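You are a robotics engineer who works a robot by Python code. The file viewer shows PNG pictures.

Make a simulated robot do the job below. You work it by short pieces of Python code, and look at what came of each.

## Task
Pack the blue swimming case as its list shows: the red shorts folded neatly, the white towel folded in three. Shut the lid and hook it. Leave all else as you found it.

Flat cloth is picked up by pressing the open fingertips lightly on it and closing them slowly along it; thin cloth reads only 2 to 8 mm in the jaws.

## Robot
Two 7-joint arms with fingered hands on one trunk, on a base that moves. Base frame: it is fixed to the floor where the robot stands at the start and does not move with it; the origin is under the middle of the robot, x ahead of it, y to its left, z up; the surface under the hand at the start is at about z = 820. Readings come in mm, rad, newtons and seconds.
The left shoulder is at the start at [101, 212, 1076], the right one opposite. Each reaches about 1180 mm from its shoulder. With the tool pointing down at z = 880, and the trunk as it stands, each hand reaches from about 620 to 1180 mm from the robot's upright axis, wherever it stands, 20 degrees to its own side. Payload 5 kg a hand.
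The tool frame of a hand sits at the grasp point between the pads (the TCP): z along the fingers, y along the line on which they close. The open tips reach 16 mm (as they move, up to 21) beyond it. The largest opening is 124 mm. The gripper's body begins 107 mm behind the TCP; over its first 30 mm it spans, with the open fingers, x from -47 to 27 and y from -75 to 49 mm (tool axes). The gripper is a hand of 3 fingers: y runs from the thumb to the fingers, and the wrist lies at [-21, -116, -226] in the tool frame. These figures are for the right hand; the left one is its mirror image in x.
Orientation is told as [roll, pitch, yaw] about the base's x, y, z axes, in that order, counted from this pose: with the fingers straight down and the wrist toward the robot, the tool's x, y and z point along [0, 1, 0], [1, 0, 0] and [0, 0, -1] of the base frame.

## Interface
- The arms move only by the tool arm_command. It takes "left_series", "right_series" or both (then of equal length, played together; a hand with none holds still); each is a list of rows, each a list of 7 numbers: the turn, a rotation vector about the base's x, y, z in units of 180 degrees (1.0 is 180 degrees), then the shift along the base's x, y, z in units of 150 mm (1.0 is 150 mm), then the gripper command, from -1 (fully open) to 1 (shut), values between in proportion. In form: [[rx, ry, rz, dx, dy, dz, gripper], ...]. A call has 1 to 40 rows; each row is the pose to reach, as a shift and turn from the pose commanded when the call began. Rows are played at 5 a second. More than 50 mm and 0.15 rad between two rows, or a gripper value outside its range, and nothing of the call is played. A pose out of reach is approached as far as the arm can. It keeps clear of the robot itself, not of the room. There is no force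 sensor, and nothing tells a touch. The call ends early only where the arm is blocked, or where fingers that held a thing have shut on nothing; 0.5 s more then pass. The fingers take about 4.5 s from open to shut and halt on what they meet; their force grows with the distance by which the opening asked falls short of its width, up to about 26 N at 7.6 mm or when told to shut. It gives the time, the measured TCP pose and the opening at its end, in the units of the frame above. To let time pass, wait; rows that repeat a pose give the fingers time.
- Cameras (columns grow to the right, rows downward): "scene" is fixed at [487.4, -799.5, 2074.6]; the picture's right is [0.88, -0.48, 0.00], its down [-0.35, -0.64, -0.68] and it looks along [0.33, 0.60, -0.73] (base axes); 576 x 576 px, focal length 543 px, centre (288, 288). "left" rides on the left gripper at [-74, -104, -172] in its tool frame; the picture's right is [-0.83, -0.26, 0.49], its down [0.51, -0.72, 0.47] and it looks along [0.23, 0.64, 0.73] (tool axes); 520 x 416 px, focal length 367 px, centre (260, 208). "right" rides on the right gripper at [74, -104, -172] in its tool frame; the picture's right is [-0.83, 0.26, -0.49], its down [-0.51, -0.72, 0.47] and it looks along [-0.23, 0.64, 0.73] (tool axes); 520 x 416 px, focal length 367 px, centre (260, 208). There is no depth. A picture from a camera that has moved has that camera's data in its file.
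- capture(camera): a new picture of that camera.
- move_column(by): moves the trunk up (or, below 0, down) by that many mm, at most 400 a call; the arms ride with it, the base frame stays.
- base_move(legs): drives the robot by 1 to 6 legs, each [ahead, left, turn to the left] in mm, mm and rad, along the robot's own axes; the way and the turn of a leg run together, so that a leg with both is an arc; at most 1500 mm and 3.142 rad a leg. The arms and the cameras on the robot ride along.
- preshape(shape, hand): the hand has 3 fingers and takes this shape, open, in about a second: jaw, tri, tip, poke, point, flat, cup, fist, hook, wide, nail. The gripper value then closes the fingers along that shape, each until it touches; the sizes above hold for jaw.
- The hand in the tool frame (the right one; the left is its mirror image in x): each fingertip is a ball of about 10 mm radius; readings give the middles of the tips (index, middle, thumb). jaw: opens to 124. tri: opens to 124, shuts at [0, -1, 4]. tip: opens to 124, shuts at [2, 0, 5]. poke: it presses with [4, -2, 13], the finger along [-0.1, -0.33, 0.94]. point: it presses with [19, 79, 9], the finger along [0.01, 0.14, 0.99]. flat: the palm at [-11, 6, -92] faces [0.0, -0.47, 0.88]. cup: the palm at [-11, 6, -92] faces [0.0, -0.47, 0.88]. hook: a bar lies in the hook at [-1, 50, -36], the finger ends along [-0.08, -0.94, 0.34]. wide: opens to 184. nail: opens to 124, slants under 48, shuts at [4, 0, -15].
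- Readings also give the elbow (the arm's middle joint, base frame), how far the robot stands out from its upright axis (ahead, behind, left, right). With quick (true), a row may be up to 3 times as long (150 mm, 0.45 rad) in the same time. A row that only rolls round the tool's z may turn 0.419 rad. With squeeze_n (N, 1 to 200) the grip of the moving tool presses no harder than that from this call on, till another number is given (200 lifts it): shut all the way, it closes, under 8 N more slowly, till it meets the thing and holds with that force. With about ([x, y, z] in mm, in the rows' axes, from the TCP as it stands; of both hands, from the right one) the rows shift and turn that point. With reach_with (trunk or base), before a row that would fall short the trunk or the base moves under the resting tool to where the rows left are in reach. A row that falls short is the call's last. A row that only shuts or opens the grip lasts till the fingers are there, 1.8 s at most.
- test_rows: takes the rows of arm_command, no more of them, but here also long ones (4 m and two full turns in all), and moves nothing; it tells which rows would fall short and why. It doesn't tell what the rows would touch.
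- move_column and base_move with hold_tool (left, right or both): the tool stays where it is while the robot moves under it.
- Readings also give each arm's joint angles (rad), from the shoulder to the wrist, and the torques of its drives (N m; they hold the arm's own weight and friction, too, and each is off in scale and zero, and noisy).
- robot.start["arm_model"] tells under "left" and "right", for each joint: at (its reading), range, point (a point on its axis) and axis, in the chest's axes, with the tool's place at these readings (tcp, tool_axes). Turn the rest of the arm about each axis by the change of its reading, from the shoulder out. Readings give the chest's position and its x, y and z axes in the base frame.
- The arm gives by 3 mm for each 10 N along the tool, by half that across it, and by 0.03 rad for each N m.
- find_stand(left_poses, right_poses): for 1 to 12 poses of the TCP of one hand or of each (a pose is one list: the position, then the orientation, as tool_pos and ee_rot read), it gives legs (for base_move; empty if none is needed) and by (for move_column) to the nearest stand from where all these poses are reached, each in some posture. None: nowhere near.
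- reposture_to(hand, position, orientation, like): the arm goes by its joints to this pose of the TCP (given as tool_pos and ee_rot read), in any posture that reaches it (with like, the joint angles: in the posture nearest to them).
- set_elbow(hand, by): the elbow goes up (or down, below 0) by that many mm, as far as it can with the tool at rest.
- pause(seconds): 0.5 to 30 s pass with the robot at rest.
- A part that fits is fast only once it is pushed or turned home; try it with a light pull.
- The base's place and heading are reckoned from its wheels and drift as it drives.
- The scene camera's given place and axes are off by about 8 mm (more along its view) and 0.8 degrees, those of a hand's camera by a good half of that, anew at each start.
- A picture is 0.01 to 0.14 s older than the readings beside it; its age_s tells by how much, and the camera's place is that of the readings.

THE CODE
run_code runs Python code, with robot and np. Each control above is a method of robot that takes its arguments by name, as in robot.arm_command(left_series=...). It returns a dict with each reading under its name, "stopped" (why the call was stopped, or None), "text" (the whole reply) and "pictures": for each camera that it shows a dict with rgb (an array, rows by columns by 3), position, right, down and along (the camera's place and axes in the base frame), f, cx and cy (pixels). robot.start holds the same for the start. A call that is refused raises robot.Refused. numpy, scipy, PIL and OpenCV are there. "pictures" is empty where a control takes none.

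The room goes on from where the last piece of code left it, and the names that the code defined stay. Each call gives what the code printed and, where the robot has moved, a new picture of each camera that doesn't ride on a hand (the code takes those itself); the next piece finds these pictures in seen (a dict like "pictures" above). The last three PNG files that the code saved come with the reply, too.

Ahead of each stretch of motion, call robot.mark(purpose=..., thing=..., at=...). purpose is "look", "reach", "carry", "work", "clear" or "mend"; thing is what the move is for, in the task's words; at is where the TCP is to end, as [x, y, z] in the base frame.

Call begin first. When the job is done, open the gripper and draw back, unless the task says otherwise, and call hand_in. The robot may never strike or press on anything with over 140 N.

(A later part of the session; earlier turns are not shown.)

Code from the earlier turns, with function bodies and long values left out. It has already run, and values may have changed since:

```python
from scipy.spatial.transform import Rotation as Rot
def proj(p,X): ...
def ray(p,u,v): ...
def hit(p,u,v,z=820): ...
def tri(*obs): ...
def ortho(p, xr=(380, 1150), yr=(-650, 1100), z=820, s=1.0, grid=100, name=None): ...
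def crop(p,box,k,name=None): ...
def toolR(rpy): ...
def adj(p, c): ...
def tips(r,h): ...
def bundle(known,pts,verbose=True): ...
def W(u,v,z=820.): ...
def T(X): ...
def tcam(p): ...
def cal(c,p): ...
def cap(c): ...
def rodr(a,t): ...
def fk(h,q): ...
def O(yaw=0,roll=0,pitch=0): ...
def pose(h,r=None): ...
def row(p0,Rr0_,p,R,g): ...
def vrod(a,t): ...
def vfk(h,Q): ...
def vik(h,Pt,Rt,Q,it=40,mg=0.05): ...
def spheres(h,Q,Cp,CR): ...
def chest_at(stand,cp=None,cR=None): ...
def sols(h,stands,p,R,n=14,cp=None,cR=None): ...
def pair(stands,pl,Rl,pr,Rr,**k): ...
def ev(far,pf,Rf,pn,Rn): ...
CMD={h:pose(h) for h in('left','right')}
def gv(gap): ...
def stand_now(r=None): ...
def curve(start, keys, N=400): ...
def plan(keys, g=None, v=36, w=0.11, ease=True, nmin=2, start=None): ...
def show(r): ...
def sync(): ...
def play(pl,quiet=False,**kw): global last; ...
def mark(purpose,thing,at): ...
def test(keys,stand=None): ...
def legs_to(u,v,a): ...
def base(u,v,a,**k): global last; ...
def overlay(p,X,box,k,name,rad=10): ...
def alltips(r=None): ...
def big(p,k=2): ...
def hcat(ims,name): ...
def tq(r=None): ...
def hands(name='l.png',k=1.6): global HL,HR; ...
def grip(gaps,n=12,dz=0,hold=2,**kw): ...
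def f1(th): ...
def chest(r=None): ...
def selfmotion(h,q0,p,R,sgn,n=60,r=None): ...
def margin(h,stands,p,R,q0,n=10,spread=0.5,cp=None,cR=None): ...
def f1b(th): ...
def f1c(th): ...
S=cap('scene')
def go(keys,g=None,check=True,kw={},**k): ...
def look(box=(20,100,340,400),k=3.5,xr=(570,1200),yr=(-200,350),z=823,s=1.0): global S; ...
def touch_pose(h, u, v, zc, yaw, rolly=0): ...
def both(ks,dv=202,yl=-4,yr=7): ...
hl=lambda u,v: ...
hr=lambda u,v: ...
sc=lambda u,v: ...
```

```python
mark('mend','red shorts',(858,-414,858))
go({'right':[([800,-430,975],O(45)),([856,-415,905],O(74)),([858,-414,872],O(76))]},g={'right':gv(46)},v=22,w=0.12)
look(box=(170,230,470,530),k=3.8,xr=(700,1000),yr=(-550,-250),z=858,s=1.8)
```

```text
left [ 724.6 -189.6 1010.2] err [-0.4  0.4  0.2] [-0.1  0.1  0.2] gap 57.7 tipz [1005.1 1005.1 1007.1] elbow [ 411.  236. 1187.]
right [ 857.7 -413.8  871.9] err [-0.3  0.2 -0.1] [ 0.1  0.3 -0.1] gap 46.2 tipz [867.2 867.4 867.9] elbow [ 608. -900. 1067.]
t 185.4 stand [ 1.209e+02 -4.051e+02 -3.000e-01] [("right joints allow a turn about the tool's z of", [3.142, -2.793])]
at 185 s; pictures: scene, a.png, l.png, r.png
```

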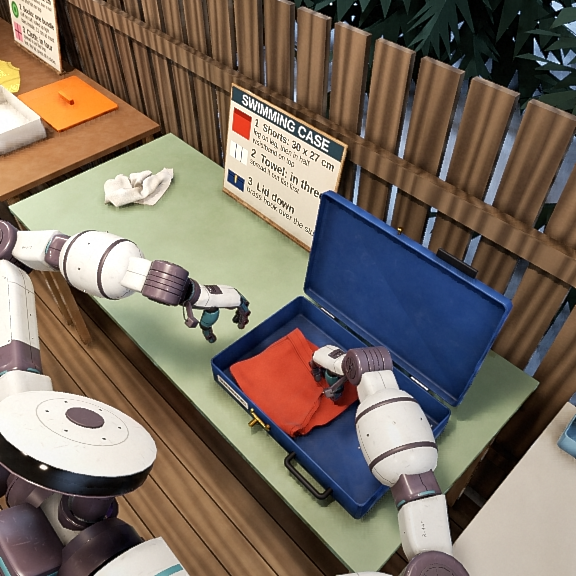

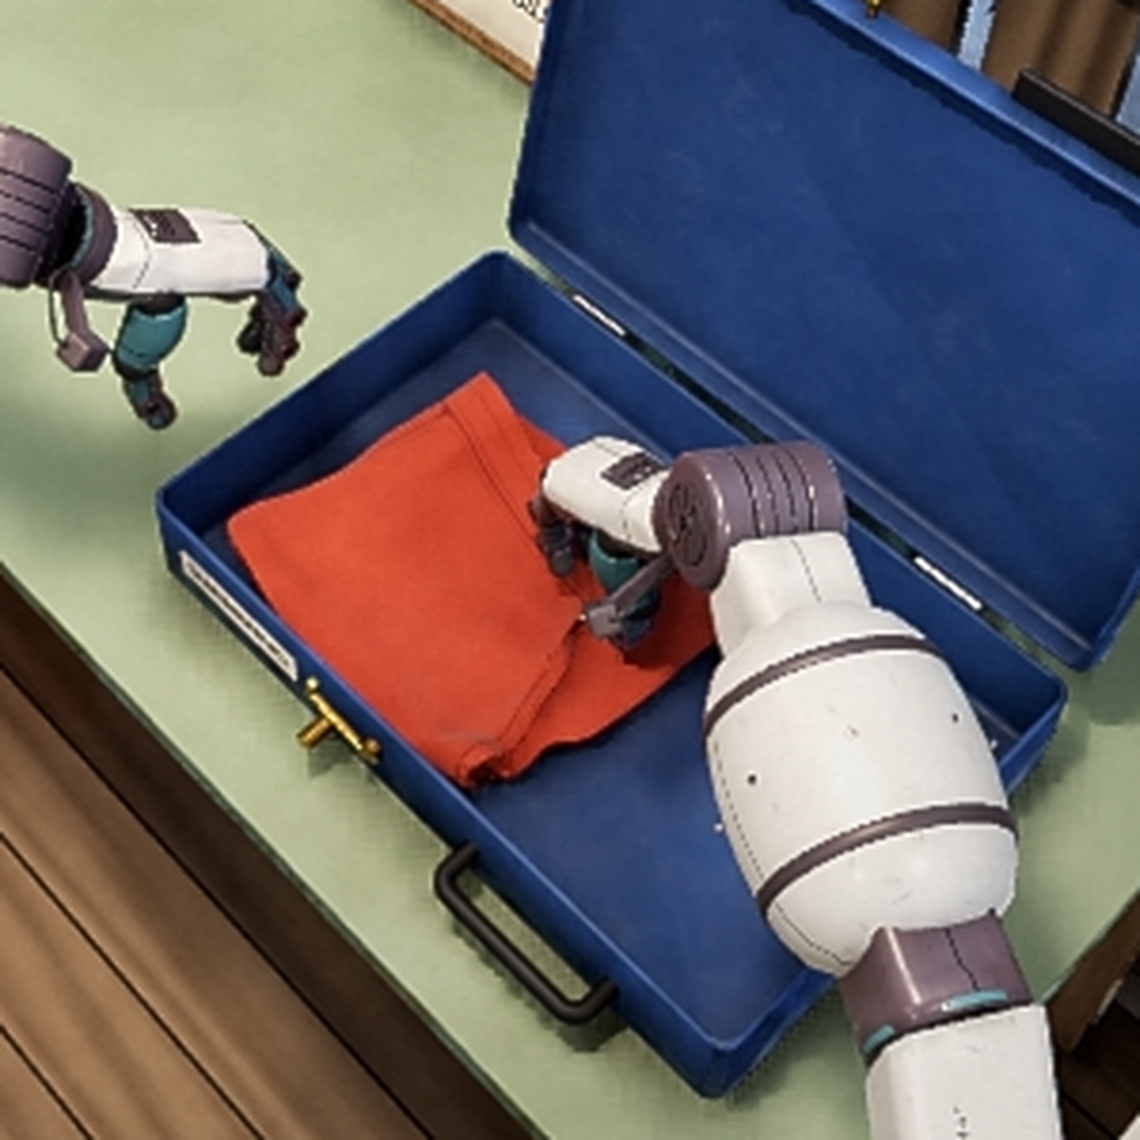

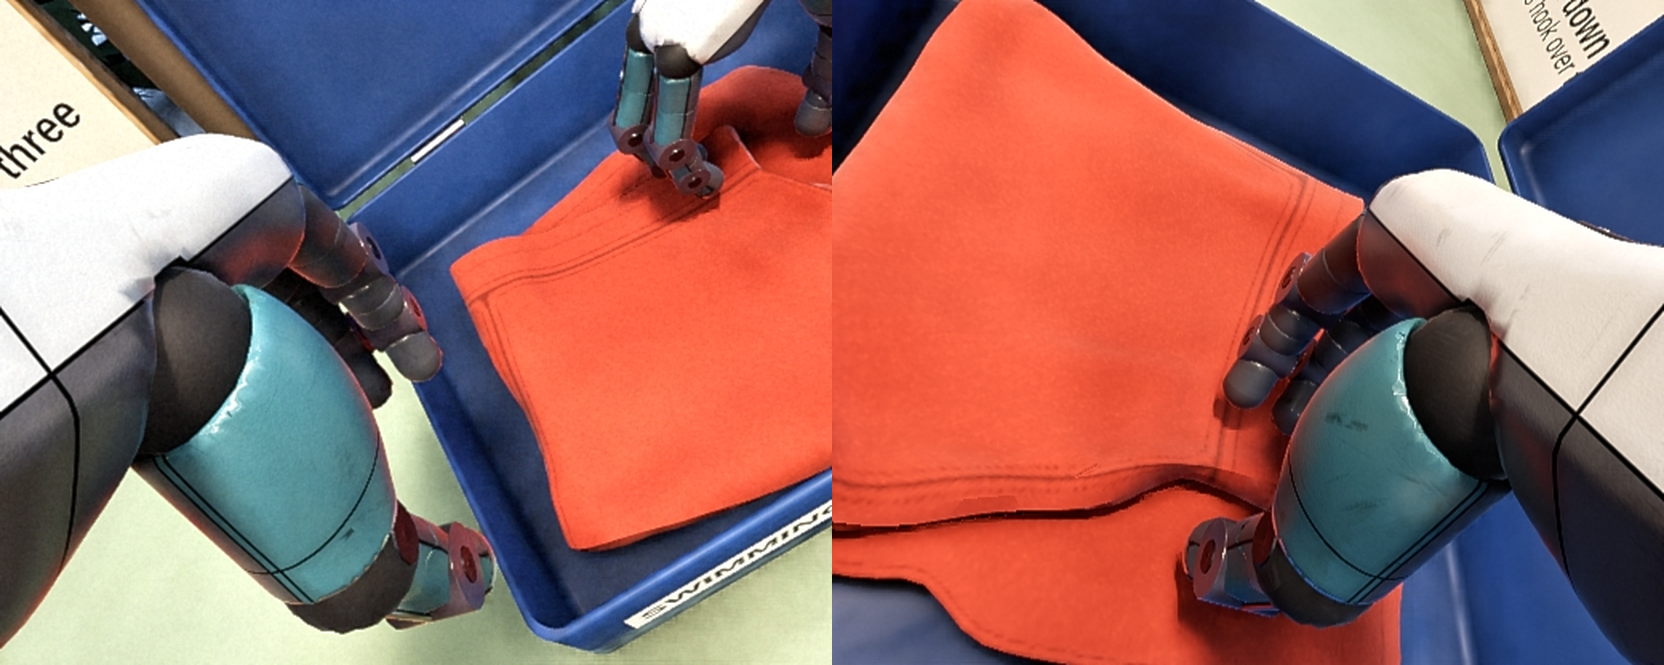

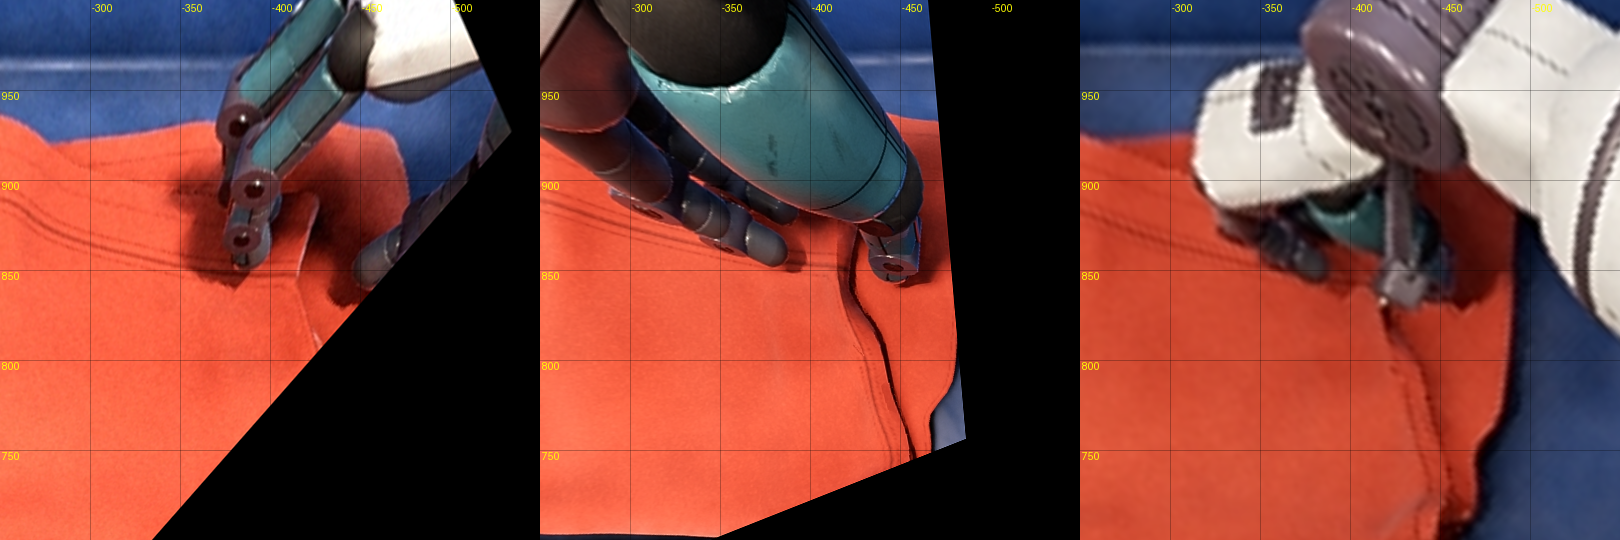

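```python
go({'right':[([866,-414,858],O(76))]},v=8)
p,R=CMD['right']
play({'right':[(p,R,gv(25)),(p+[0,0,-0.5],R,gv(10)),(p+[0,0,-0.5],R,1.0)]})
look(box=(170,230,470,530),k=3.8,xr=(700,1000),yr=(-550,-250),z=858,s=1.8)
```

```text
left [ 724.6 -189.6 1010.2] err [-0.4  0.4  0.2] [-0.1  0.1  0.2] gap 57.7 tipz [1005.1 1005.1 1007.1] elbow [ 411.  236. 1187.]
right [ 865.9 -413.7  858.3] err [-0.1  0.3  0.3] [ 0.1  0.2 -0.1] gap 46.2 tipz [853.5 853.8 854.3] elbow [ 609. -897. 1064.]
t 186.6 stand [ 1.209e+02 -4.051e+02 -3.000e-01] [("right joints allow a turn about the tool's z of", [3.142, -2.793])]
left [ 724.6 -189.6 1010.1] err [-0.4  0.4  0.1] [-0.1  0.1  0.2] gap 57.7 tipz [1005. 1005. 1007.] elbow [ 411.  236. 1187.]
right [ 865.8 -413.7  858.4] err [-0.2  0.3  0.9] [ 0.1  0.2 -0.1] gap 5.3 tipz [855.5 856.6 858.3] elbow [ 609. -897. 1064.]
t 189.3 stand [ 1.209e+02 -4.051e+02 -3.000e-01] [("right joints allow a turn about the tool's z of", [3.142, -2.793])]
at 189 s; pictures: scene, a.png, l.png, r.png
```

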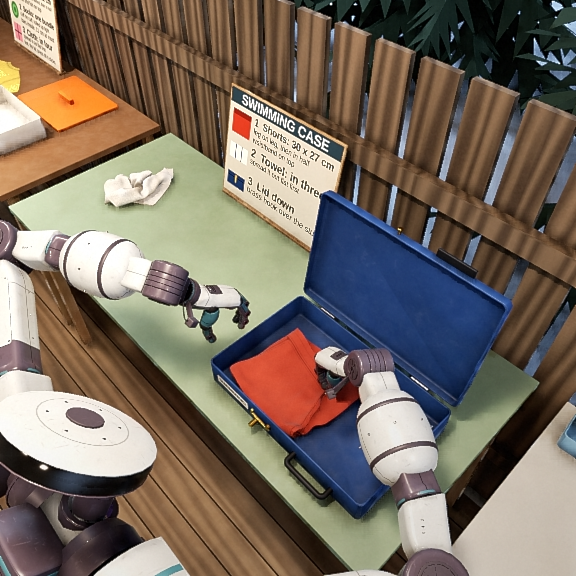

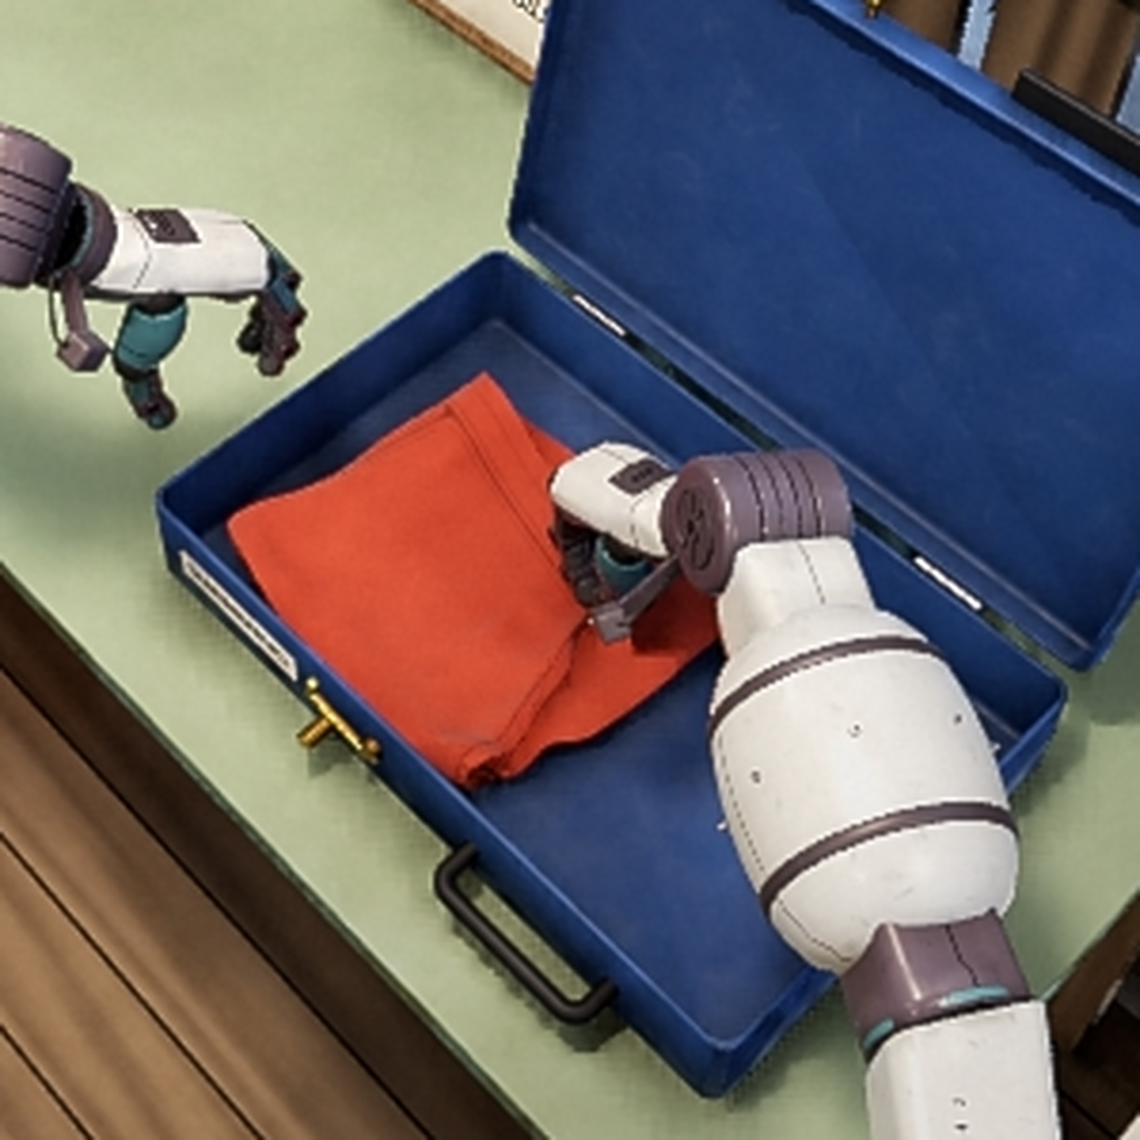

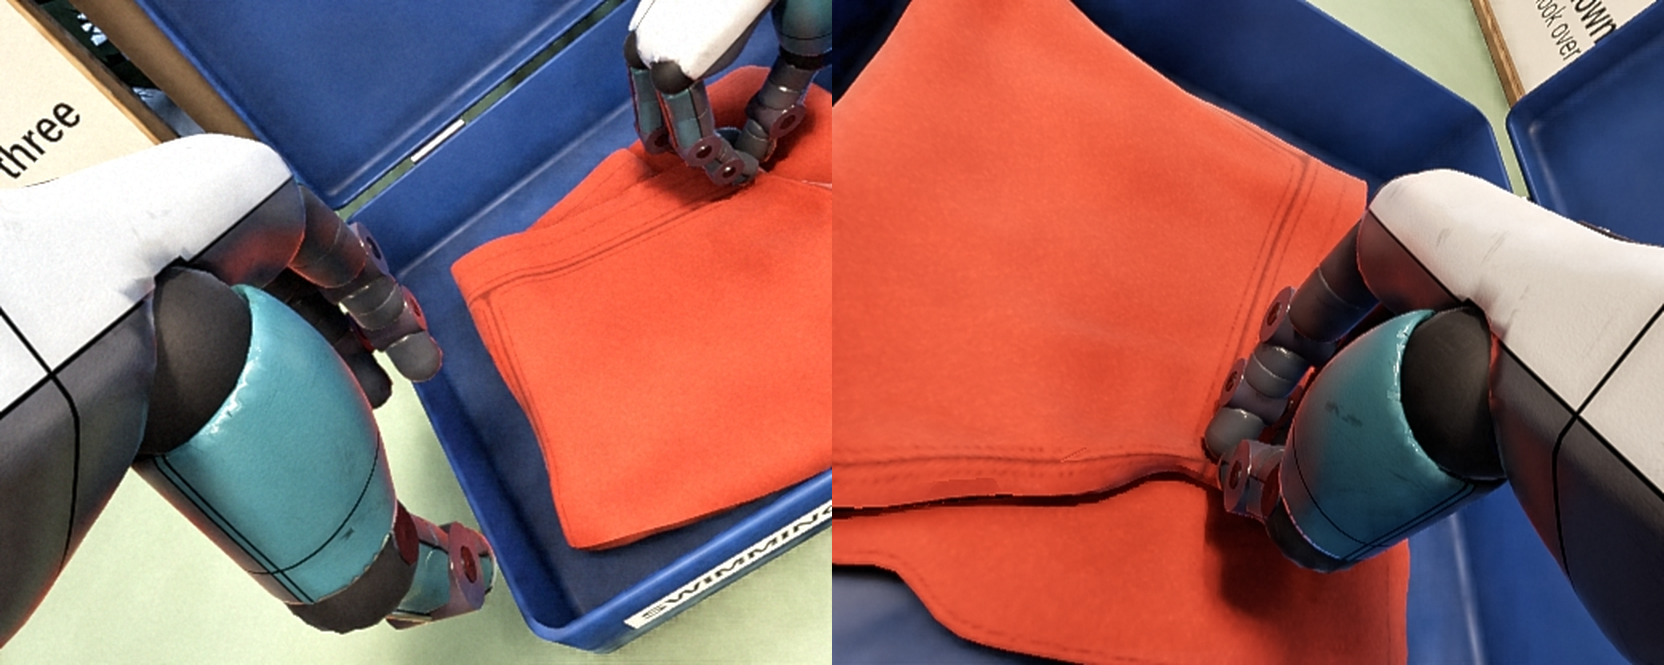

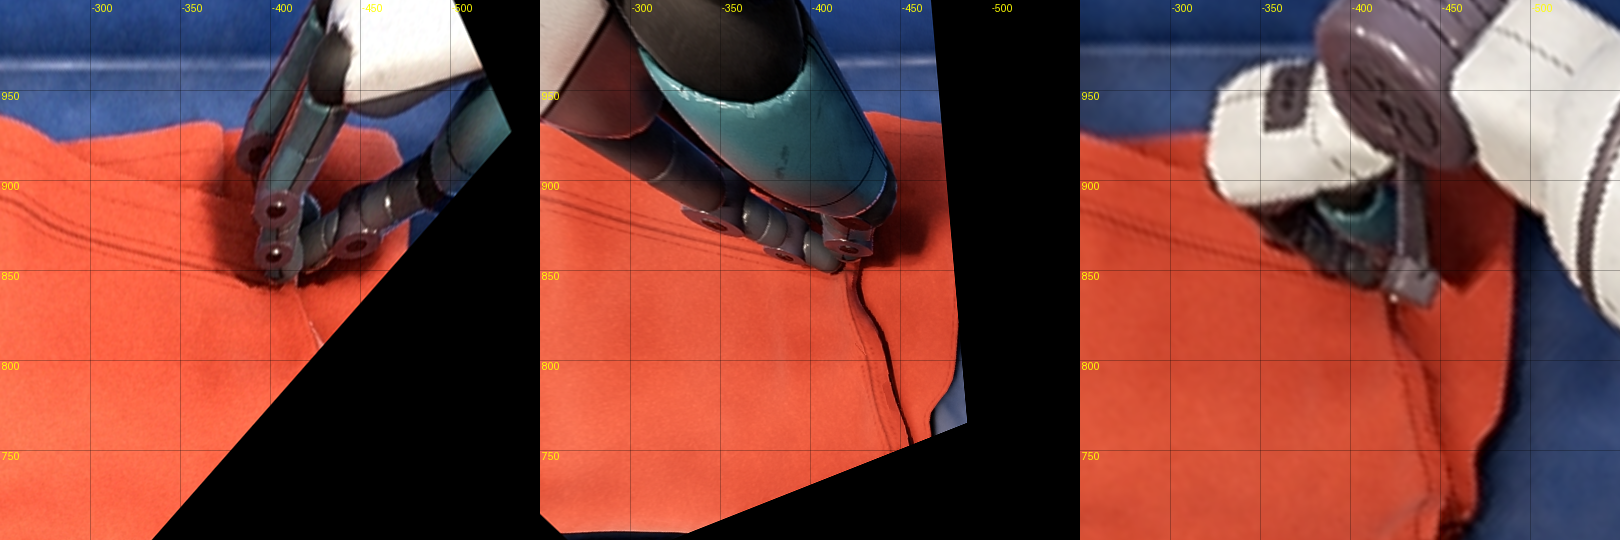

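```python
play({'right':[(p+[0,0,2],R,gv(20)),(p+[0,0,4],R,gv(44)),(p+[0,0,4],R,gv(44))]},quiet=True)
go({'right':[([866,-413,851],O(76))]},v=5);tq()
hands()
```

```text
left [ 724.5 -189.7 1010.2] err [-0.5  0.3  0.2] [-0.1  0.1  0.2] gap 57.7 tipz [1005.1 1005.1 1007.1] elbow [ 411.  236. 1187.]
right [ 866.  -412.2  851.8] err [0.  0.8 0.8] [ 0.1  0.2 -0.1] gap 44.0 tipz [846.7 846.3 848.2] elbow [ 611. -896. 1060.]
t 191.8 stand [ 1.209e+02 -4.051e+02 -3.000e-01] [("right joints allow a turn about the tool's z of", [3.142, -2.793])]
   left [25.09, 11.22, 18.15, -4.84, -1.12, 1.08, 0.4] [[-8.2, 38.5, 5.0], [15.9, 40.3, 5.0], [-0.5, -40.8, 3.2]]
   right [61.85, -0.5, 23.11, 0.24, 0.89, 1.64, 0.27] [[8.7, 31.3, 5.1], [-14.9, 31.9, 5.4], [0.3, -33.1, 3.6]]
at 192 s; pictures: scene, l.png
```

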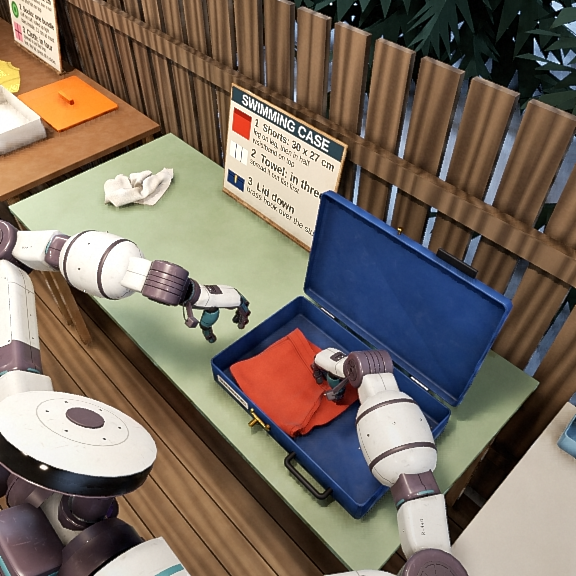

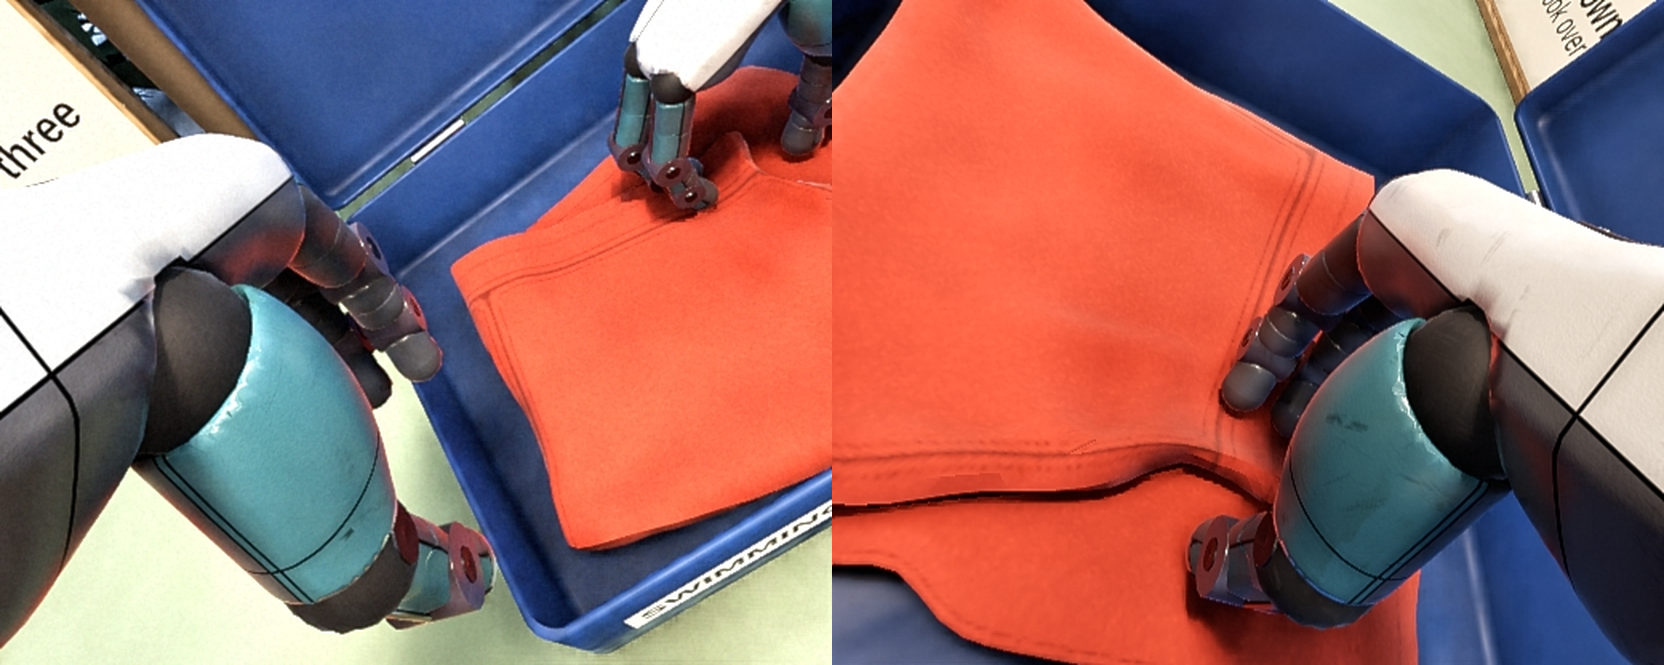

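```python
p=CMD['right'][0];R=Rot.from_euler('z',76,degrees=True).as_matrix()@O(0,0,-2.5)
play({'right':[(p+[0,0,-0.8],R,gv(34)),(p+[0,0,-1.5],R,gv(22)),(p+[0,0,-2.2],R,gv(10)),(p+[0,0,-2.5],R,1.0),(p+[0,0,-2.5],R,1.0)]});tq()
hands()
```

```text
left [ 724.5 -189.6 1010.2] err [-0.5  0.4  0.2] [-0.1  0.1  0.2] gap 57.7 tipz [1005.1 1005.1 1007.1] elbow [ 411.  236. 1187.]
right [ 865.6 -412.4  849.2] err [-0.4  0.6  0.7] [-0.2  0.2 -0.1] gap 9.3 tipz [846.1 847.6 849. ] elbow [ 605. -903. 1052.]
t 194.0 stand [ 1.209e+02 -4.051e+02 -3.000e-01] [("right joints allow a turn about the tool's z of", [3.142, -2.793])]
   left [25.24, 11.07, 18.32, -4.41, -1.11, 1.14, 0.4] [[-8.2, 38.5, 5.0], [15.9, 40.3, 5.0], [-0.5, -40.8, 3.2]]
   right [62.21, -1.04, 22.98, 0.06, 0.99, 1.42, 0.26] [[9.2, 11.5, 3.6], [-15.2, 8.8, 1.9], [2.7, -6.8, -0.1]]
at 194 s; pictures: scene, l.png
```

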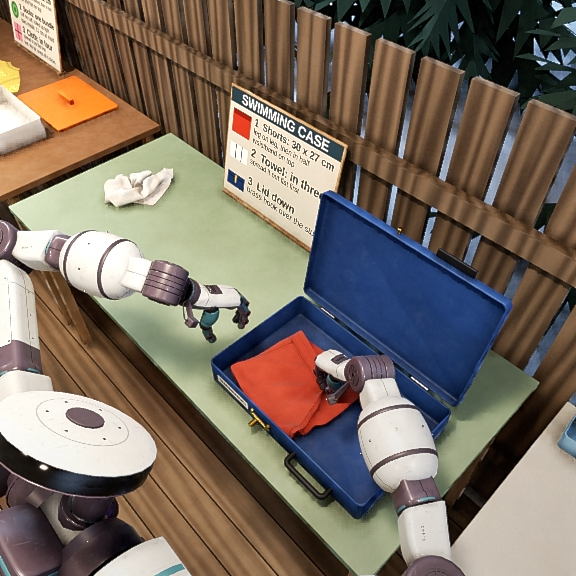

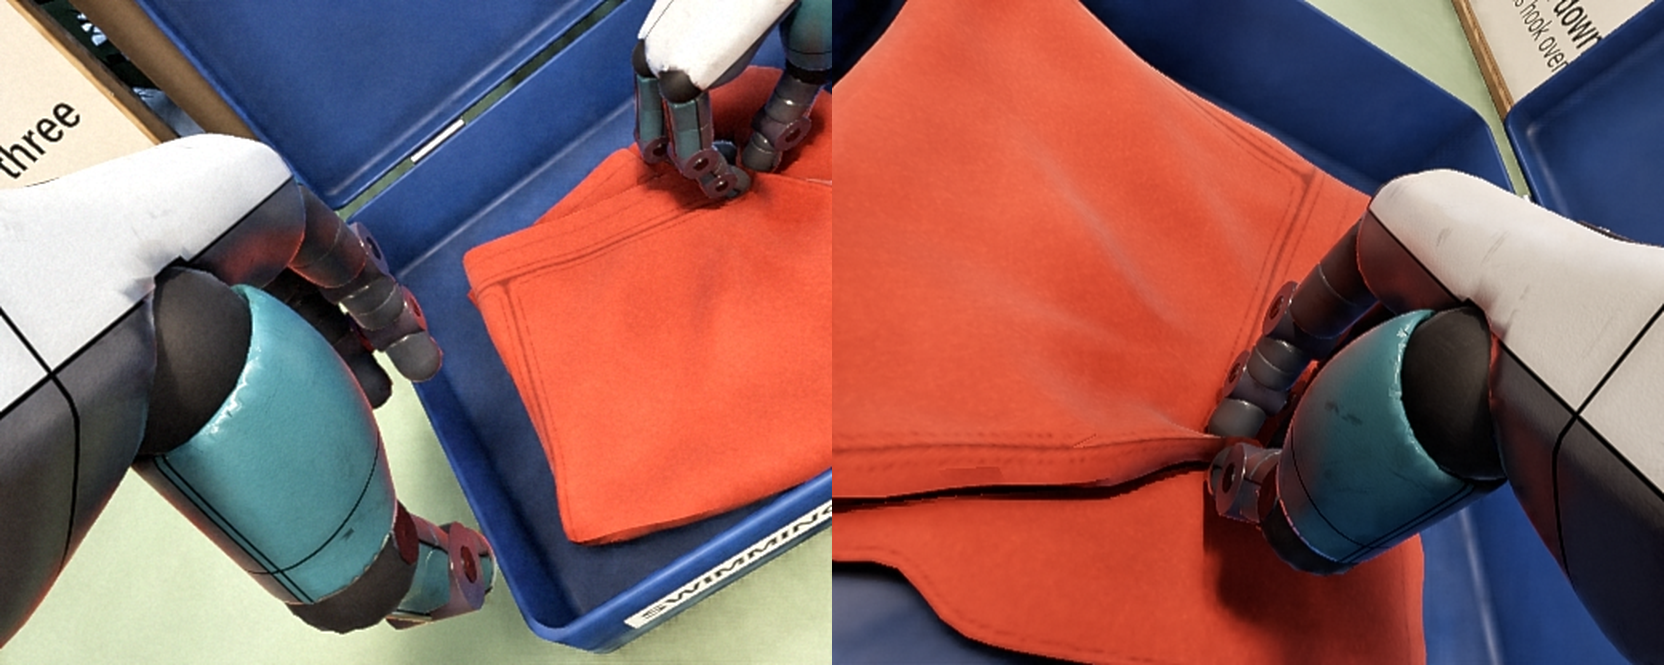

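```python
mark('mend','red shorts',(902,-374,860))
go({'right':[([872,-405,860],O(78)),([902,-374,862],O(85))]},v=8)
look(box=(170,230,470,530),k=3.8,xr=(650,1000),yr=(-550,-150),z=848,s=1.35)
```

```text
left [ 724.5 -189.6 1010.2] err [-0.5  0.4  0.2] [-0.1  0.1  0.2] gap 57.7 tipz [1005.1 1005.1 1007.1] elbow [ 411.  236. 1188.]
right [ 901.3 -373.3  862.3] err [-0.7  0.7  0.3] [ 0.   0.2 -0. ] gap 4.0 tipz [857.5 859.9 861. ] elbow [ 644. -841. 1055.]
t 196.6 stand [ 1.209e+02 -4.051e+02 -3.000e-01] [("right joints allow a turn about the tool's z of", [3.665, -2.443])]
at 197 s; pictures: scene, a.png, l.png, r.png
```

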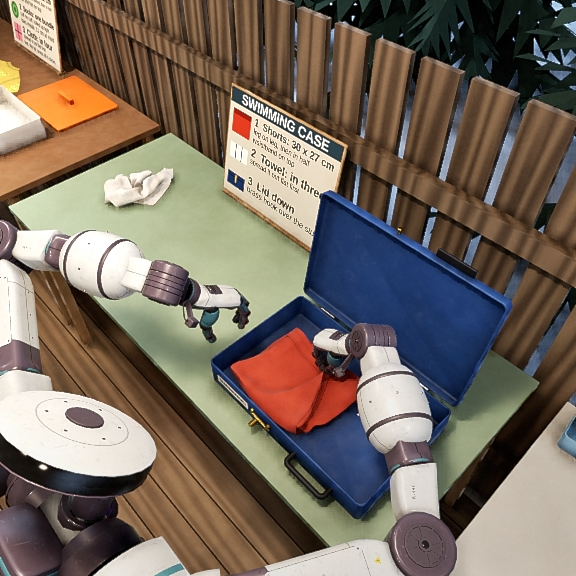

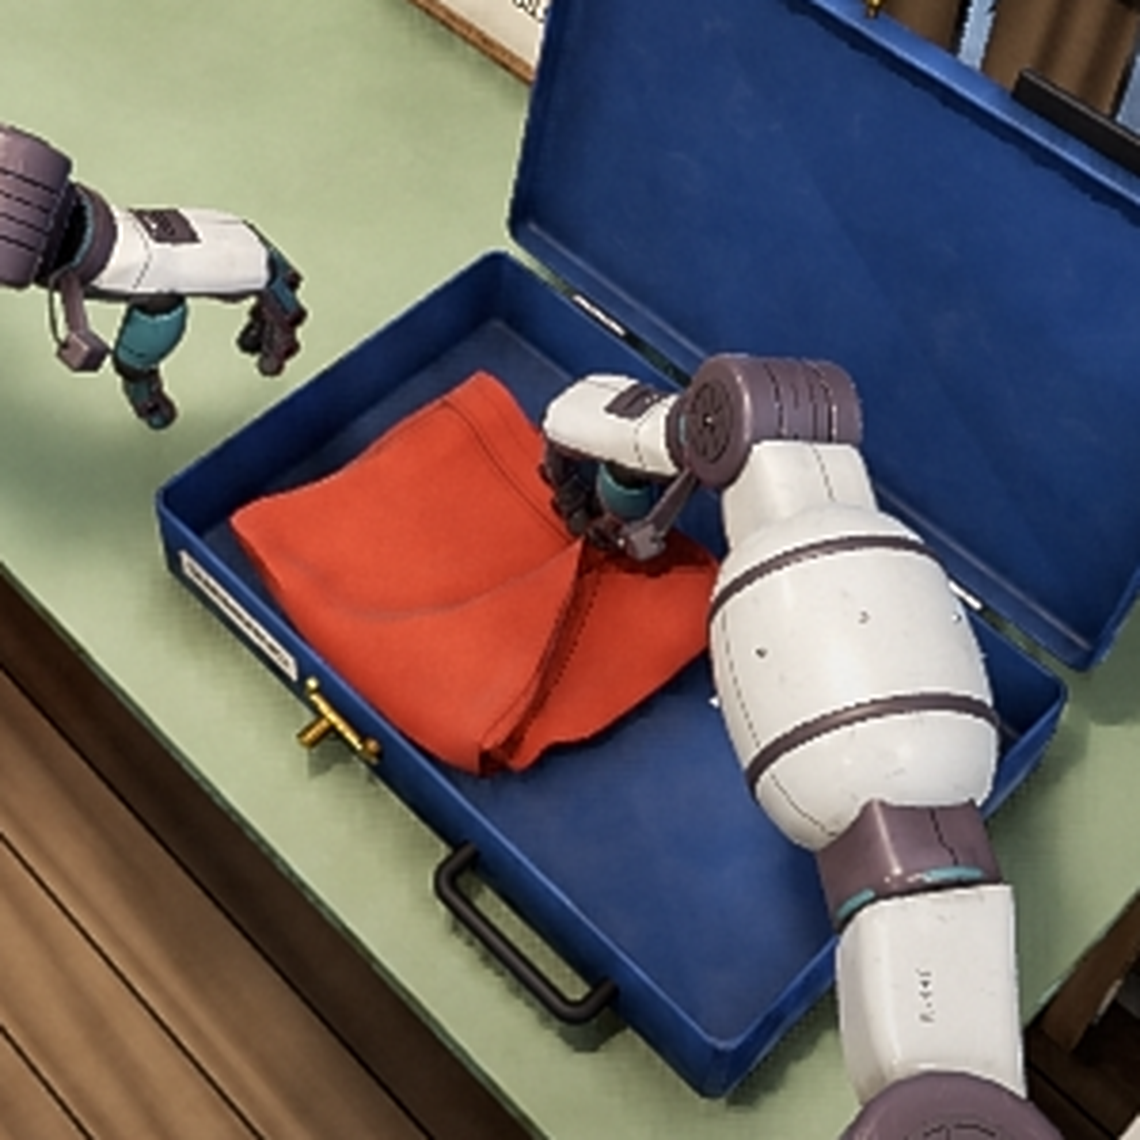

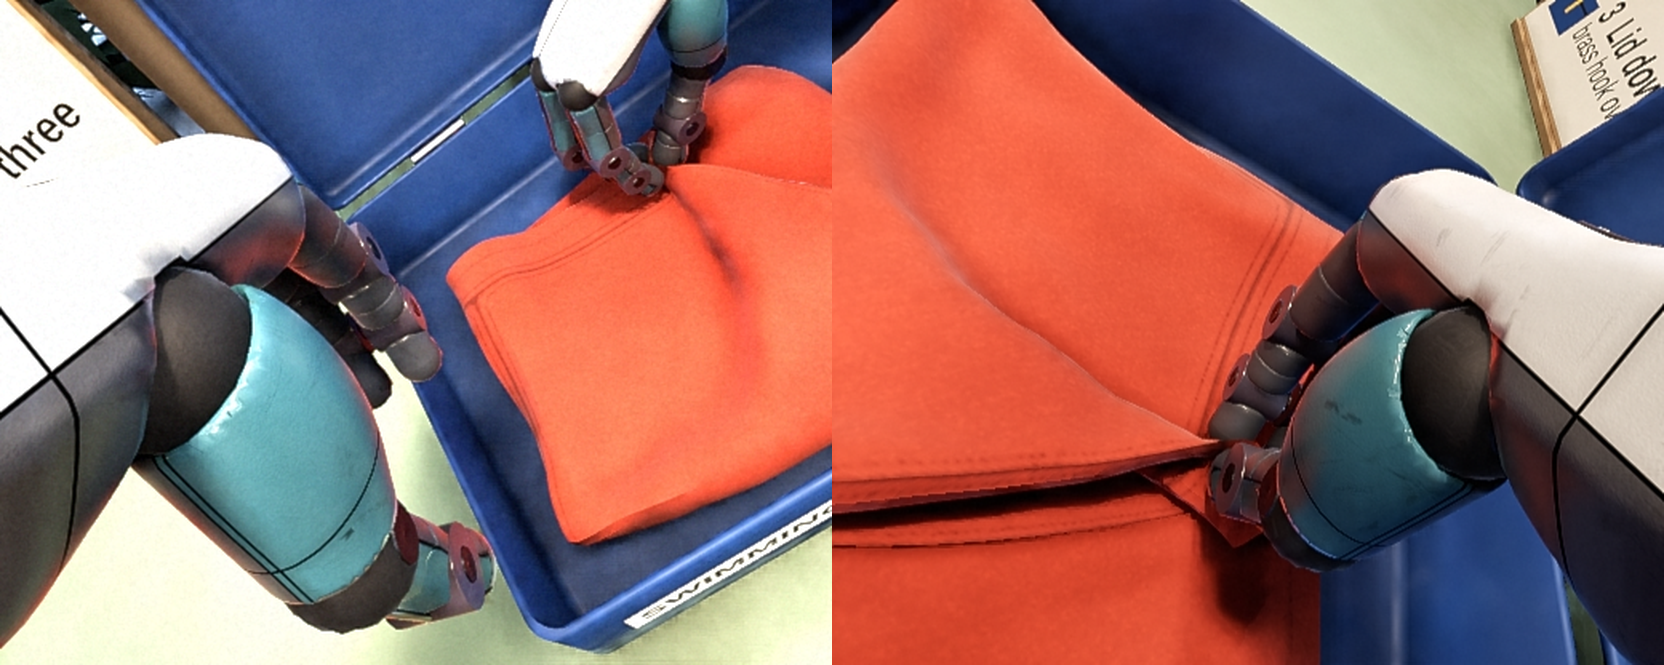

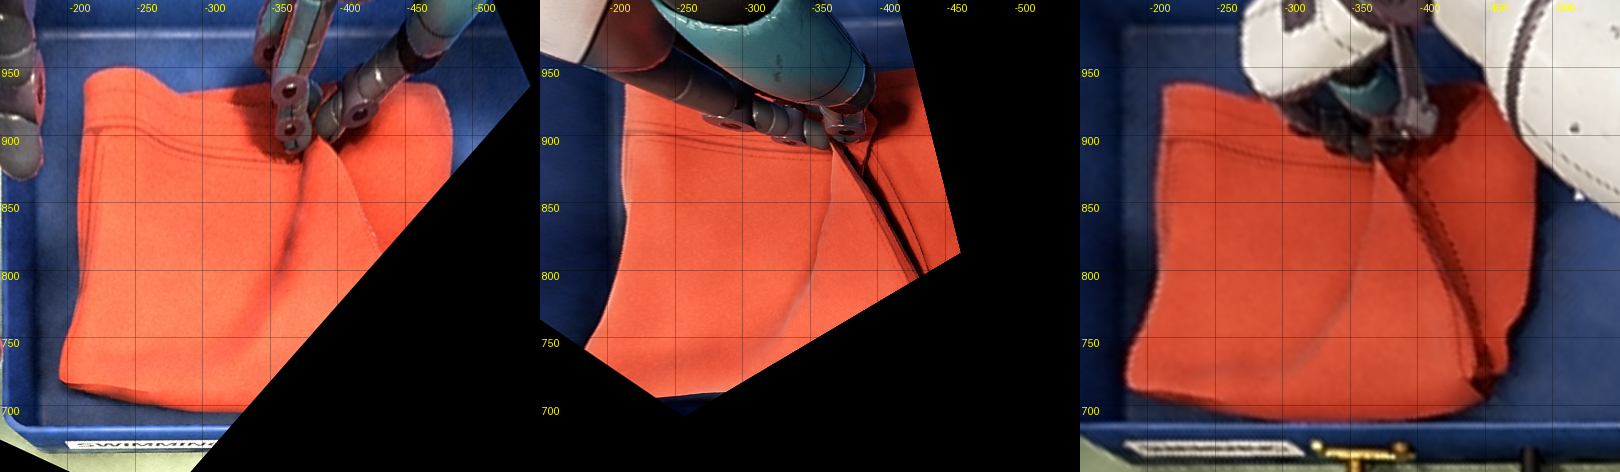

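```python
mark('clear','red shorts',(720,-520,1020))
go({'right':[([902,-380,860],O(85))]},v=4,kw=dict(quiet=True))
p,R=CMD['right']
play({'right':[(p+[0,0,1],R,gv(16)),(p+[0,0,3],R,gv(32)),(p+[0,0,6],R,gv(40))]},quiet=True)
go({'right':[([898,-382,905],O(83)),([820,-450,985],O(55)),([700,-520,1020],O(20))]},g={'right':gv(56)},v=26,w=0.12)
look(box=(170,230,470,530),k=3.8,xr=(650,1000),yr=(-550,-150),z=845,s=1.35)
```

```text
left [ 724.5 -189.6 1010.2] err [-0.5  0.4  0.2] [-0.2  0.1  0.2] gap 57.7 tipz [1005.1 1005.1 1007.1] elbow [ 411.  236. 1187.]
right [ 700.1 -519.8 1020.5] err [0.1 0.2 0.5] [ 0.  -0.3 -0.2] gap 54.2 tipz [1015.5 1016.3 1016.4] elbow [  485. -1003.  1179.]
t 202.3 stand [ 1.209e+02 -4.051e+02 -3.000e-01] [("right joints allow a turn about the tool's z of", [1.92, -3.84])]
at 202 s; pictures: scene, a.png, l.png, r.png
```

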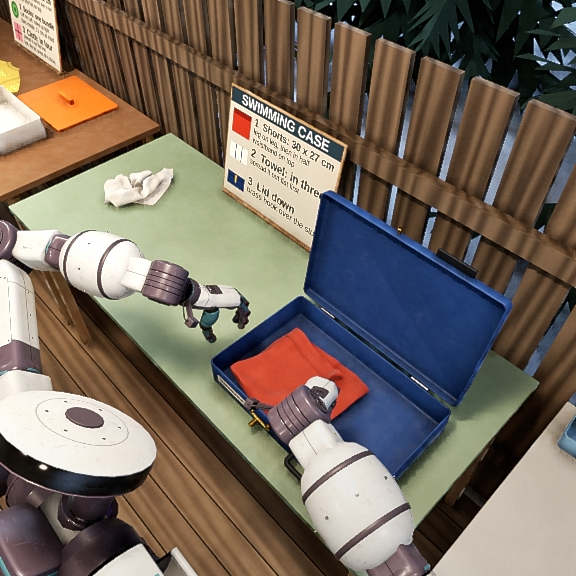

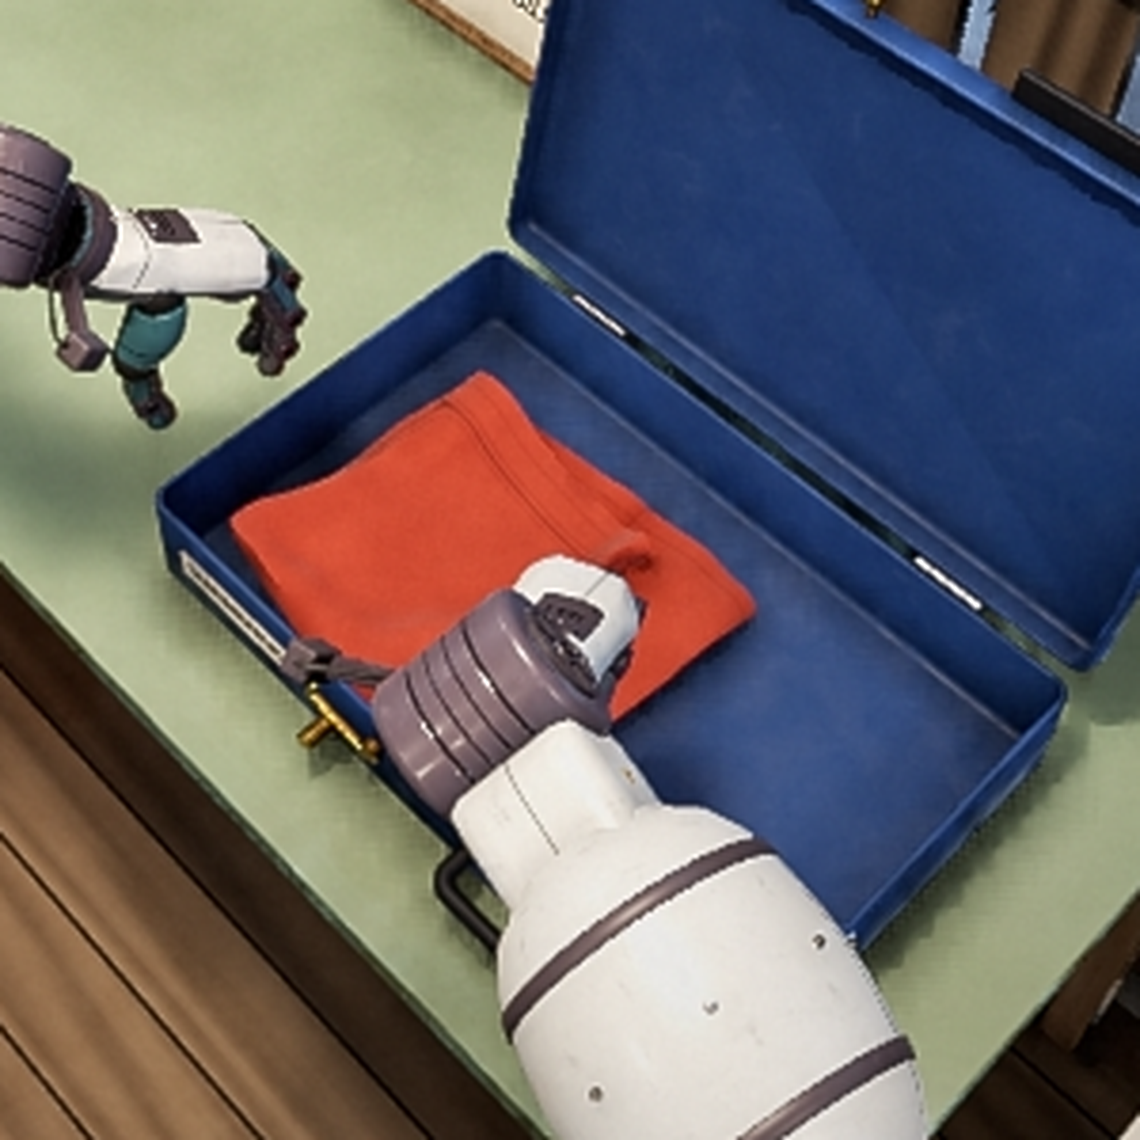

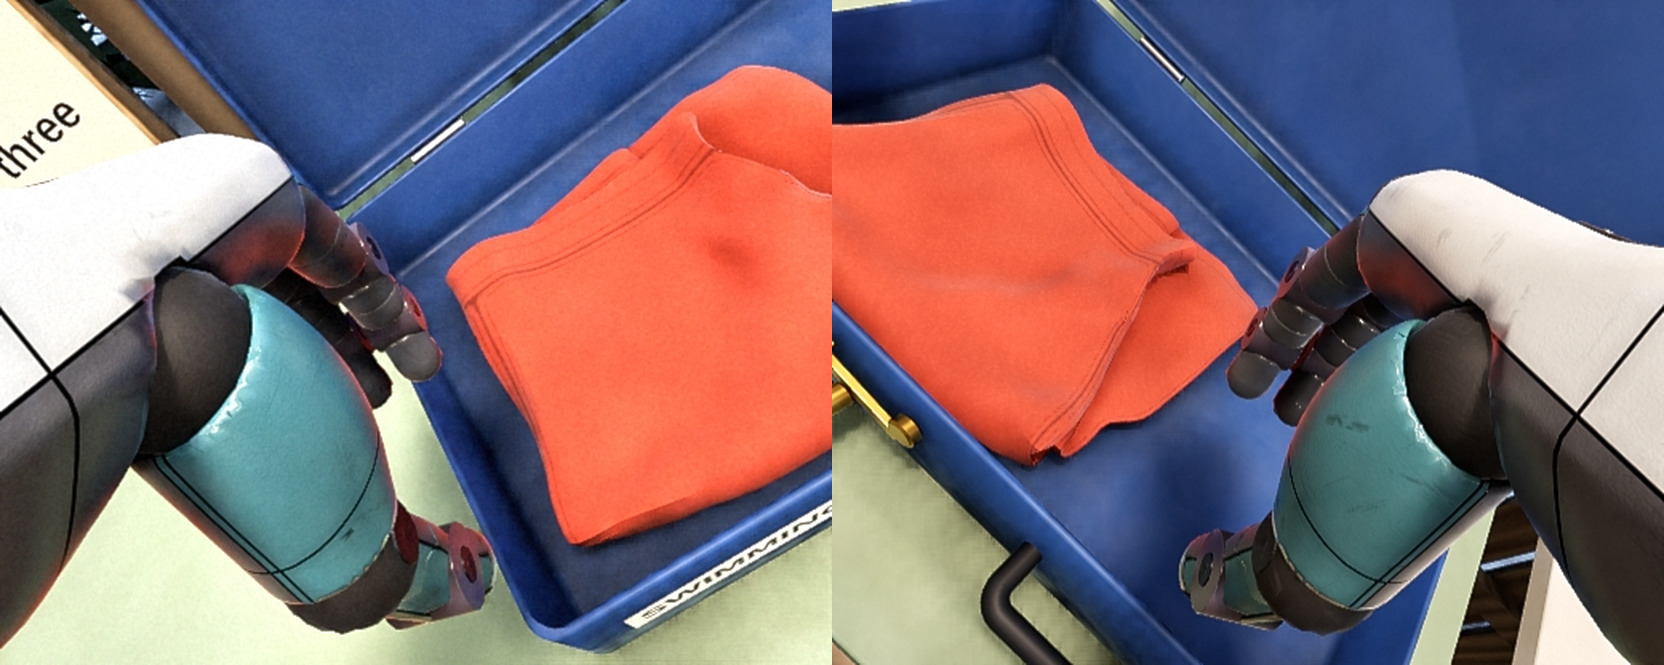

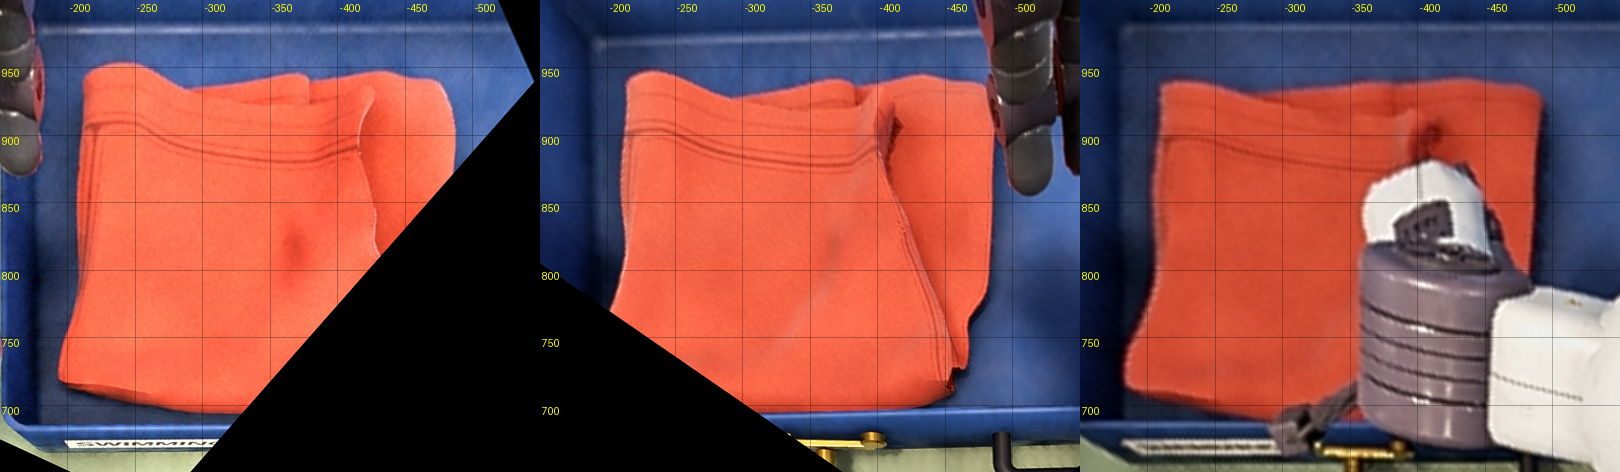

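```python
mark('reach','white towel',(724,775,1010))
base(121,560,0)
look(box=(70,140,210,240),k=8,xr=(780,1200),yr=(500,900),z=835,s=1.35)
TW0=(HL,HR,S)
```

```text
left [ 734.3  754.1 1010. ] err [0. 0. 0.] [0. 0. 0.] gap 57.7 tipz [1005.  1004.9 1006.9] elbow [ 423. 1180. 1187.]
right [ 708.2  424.1 1020.2] err [0. 0. 0.] [0. 0. 0.] gap 54.2 tipz [1015.1 1016.  1016.1] elbow [ 491.  -58. 1179.]
t 210.7 stand [ 1.304e+02  5.420e+02 -1.000e-01] []
at 211 s; pictures: scene, a.png, l.png, r.png
```

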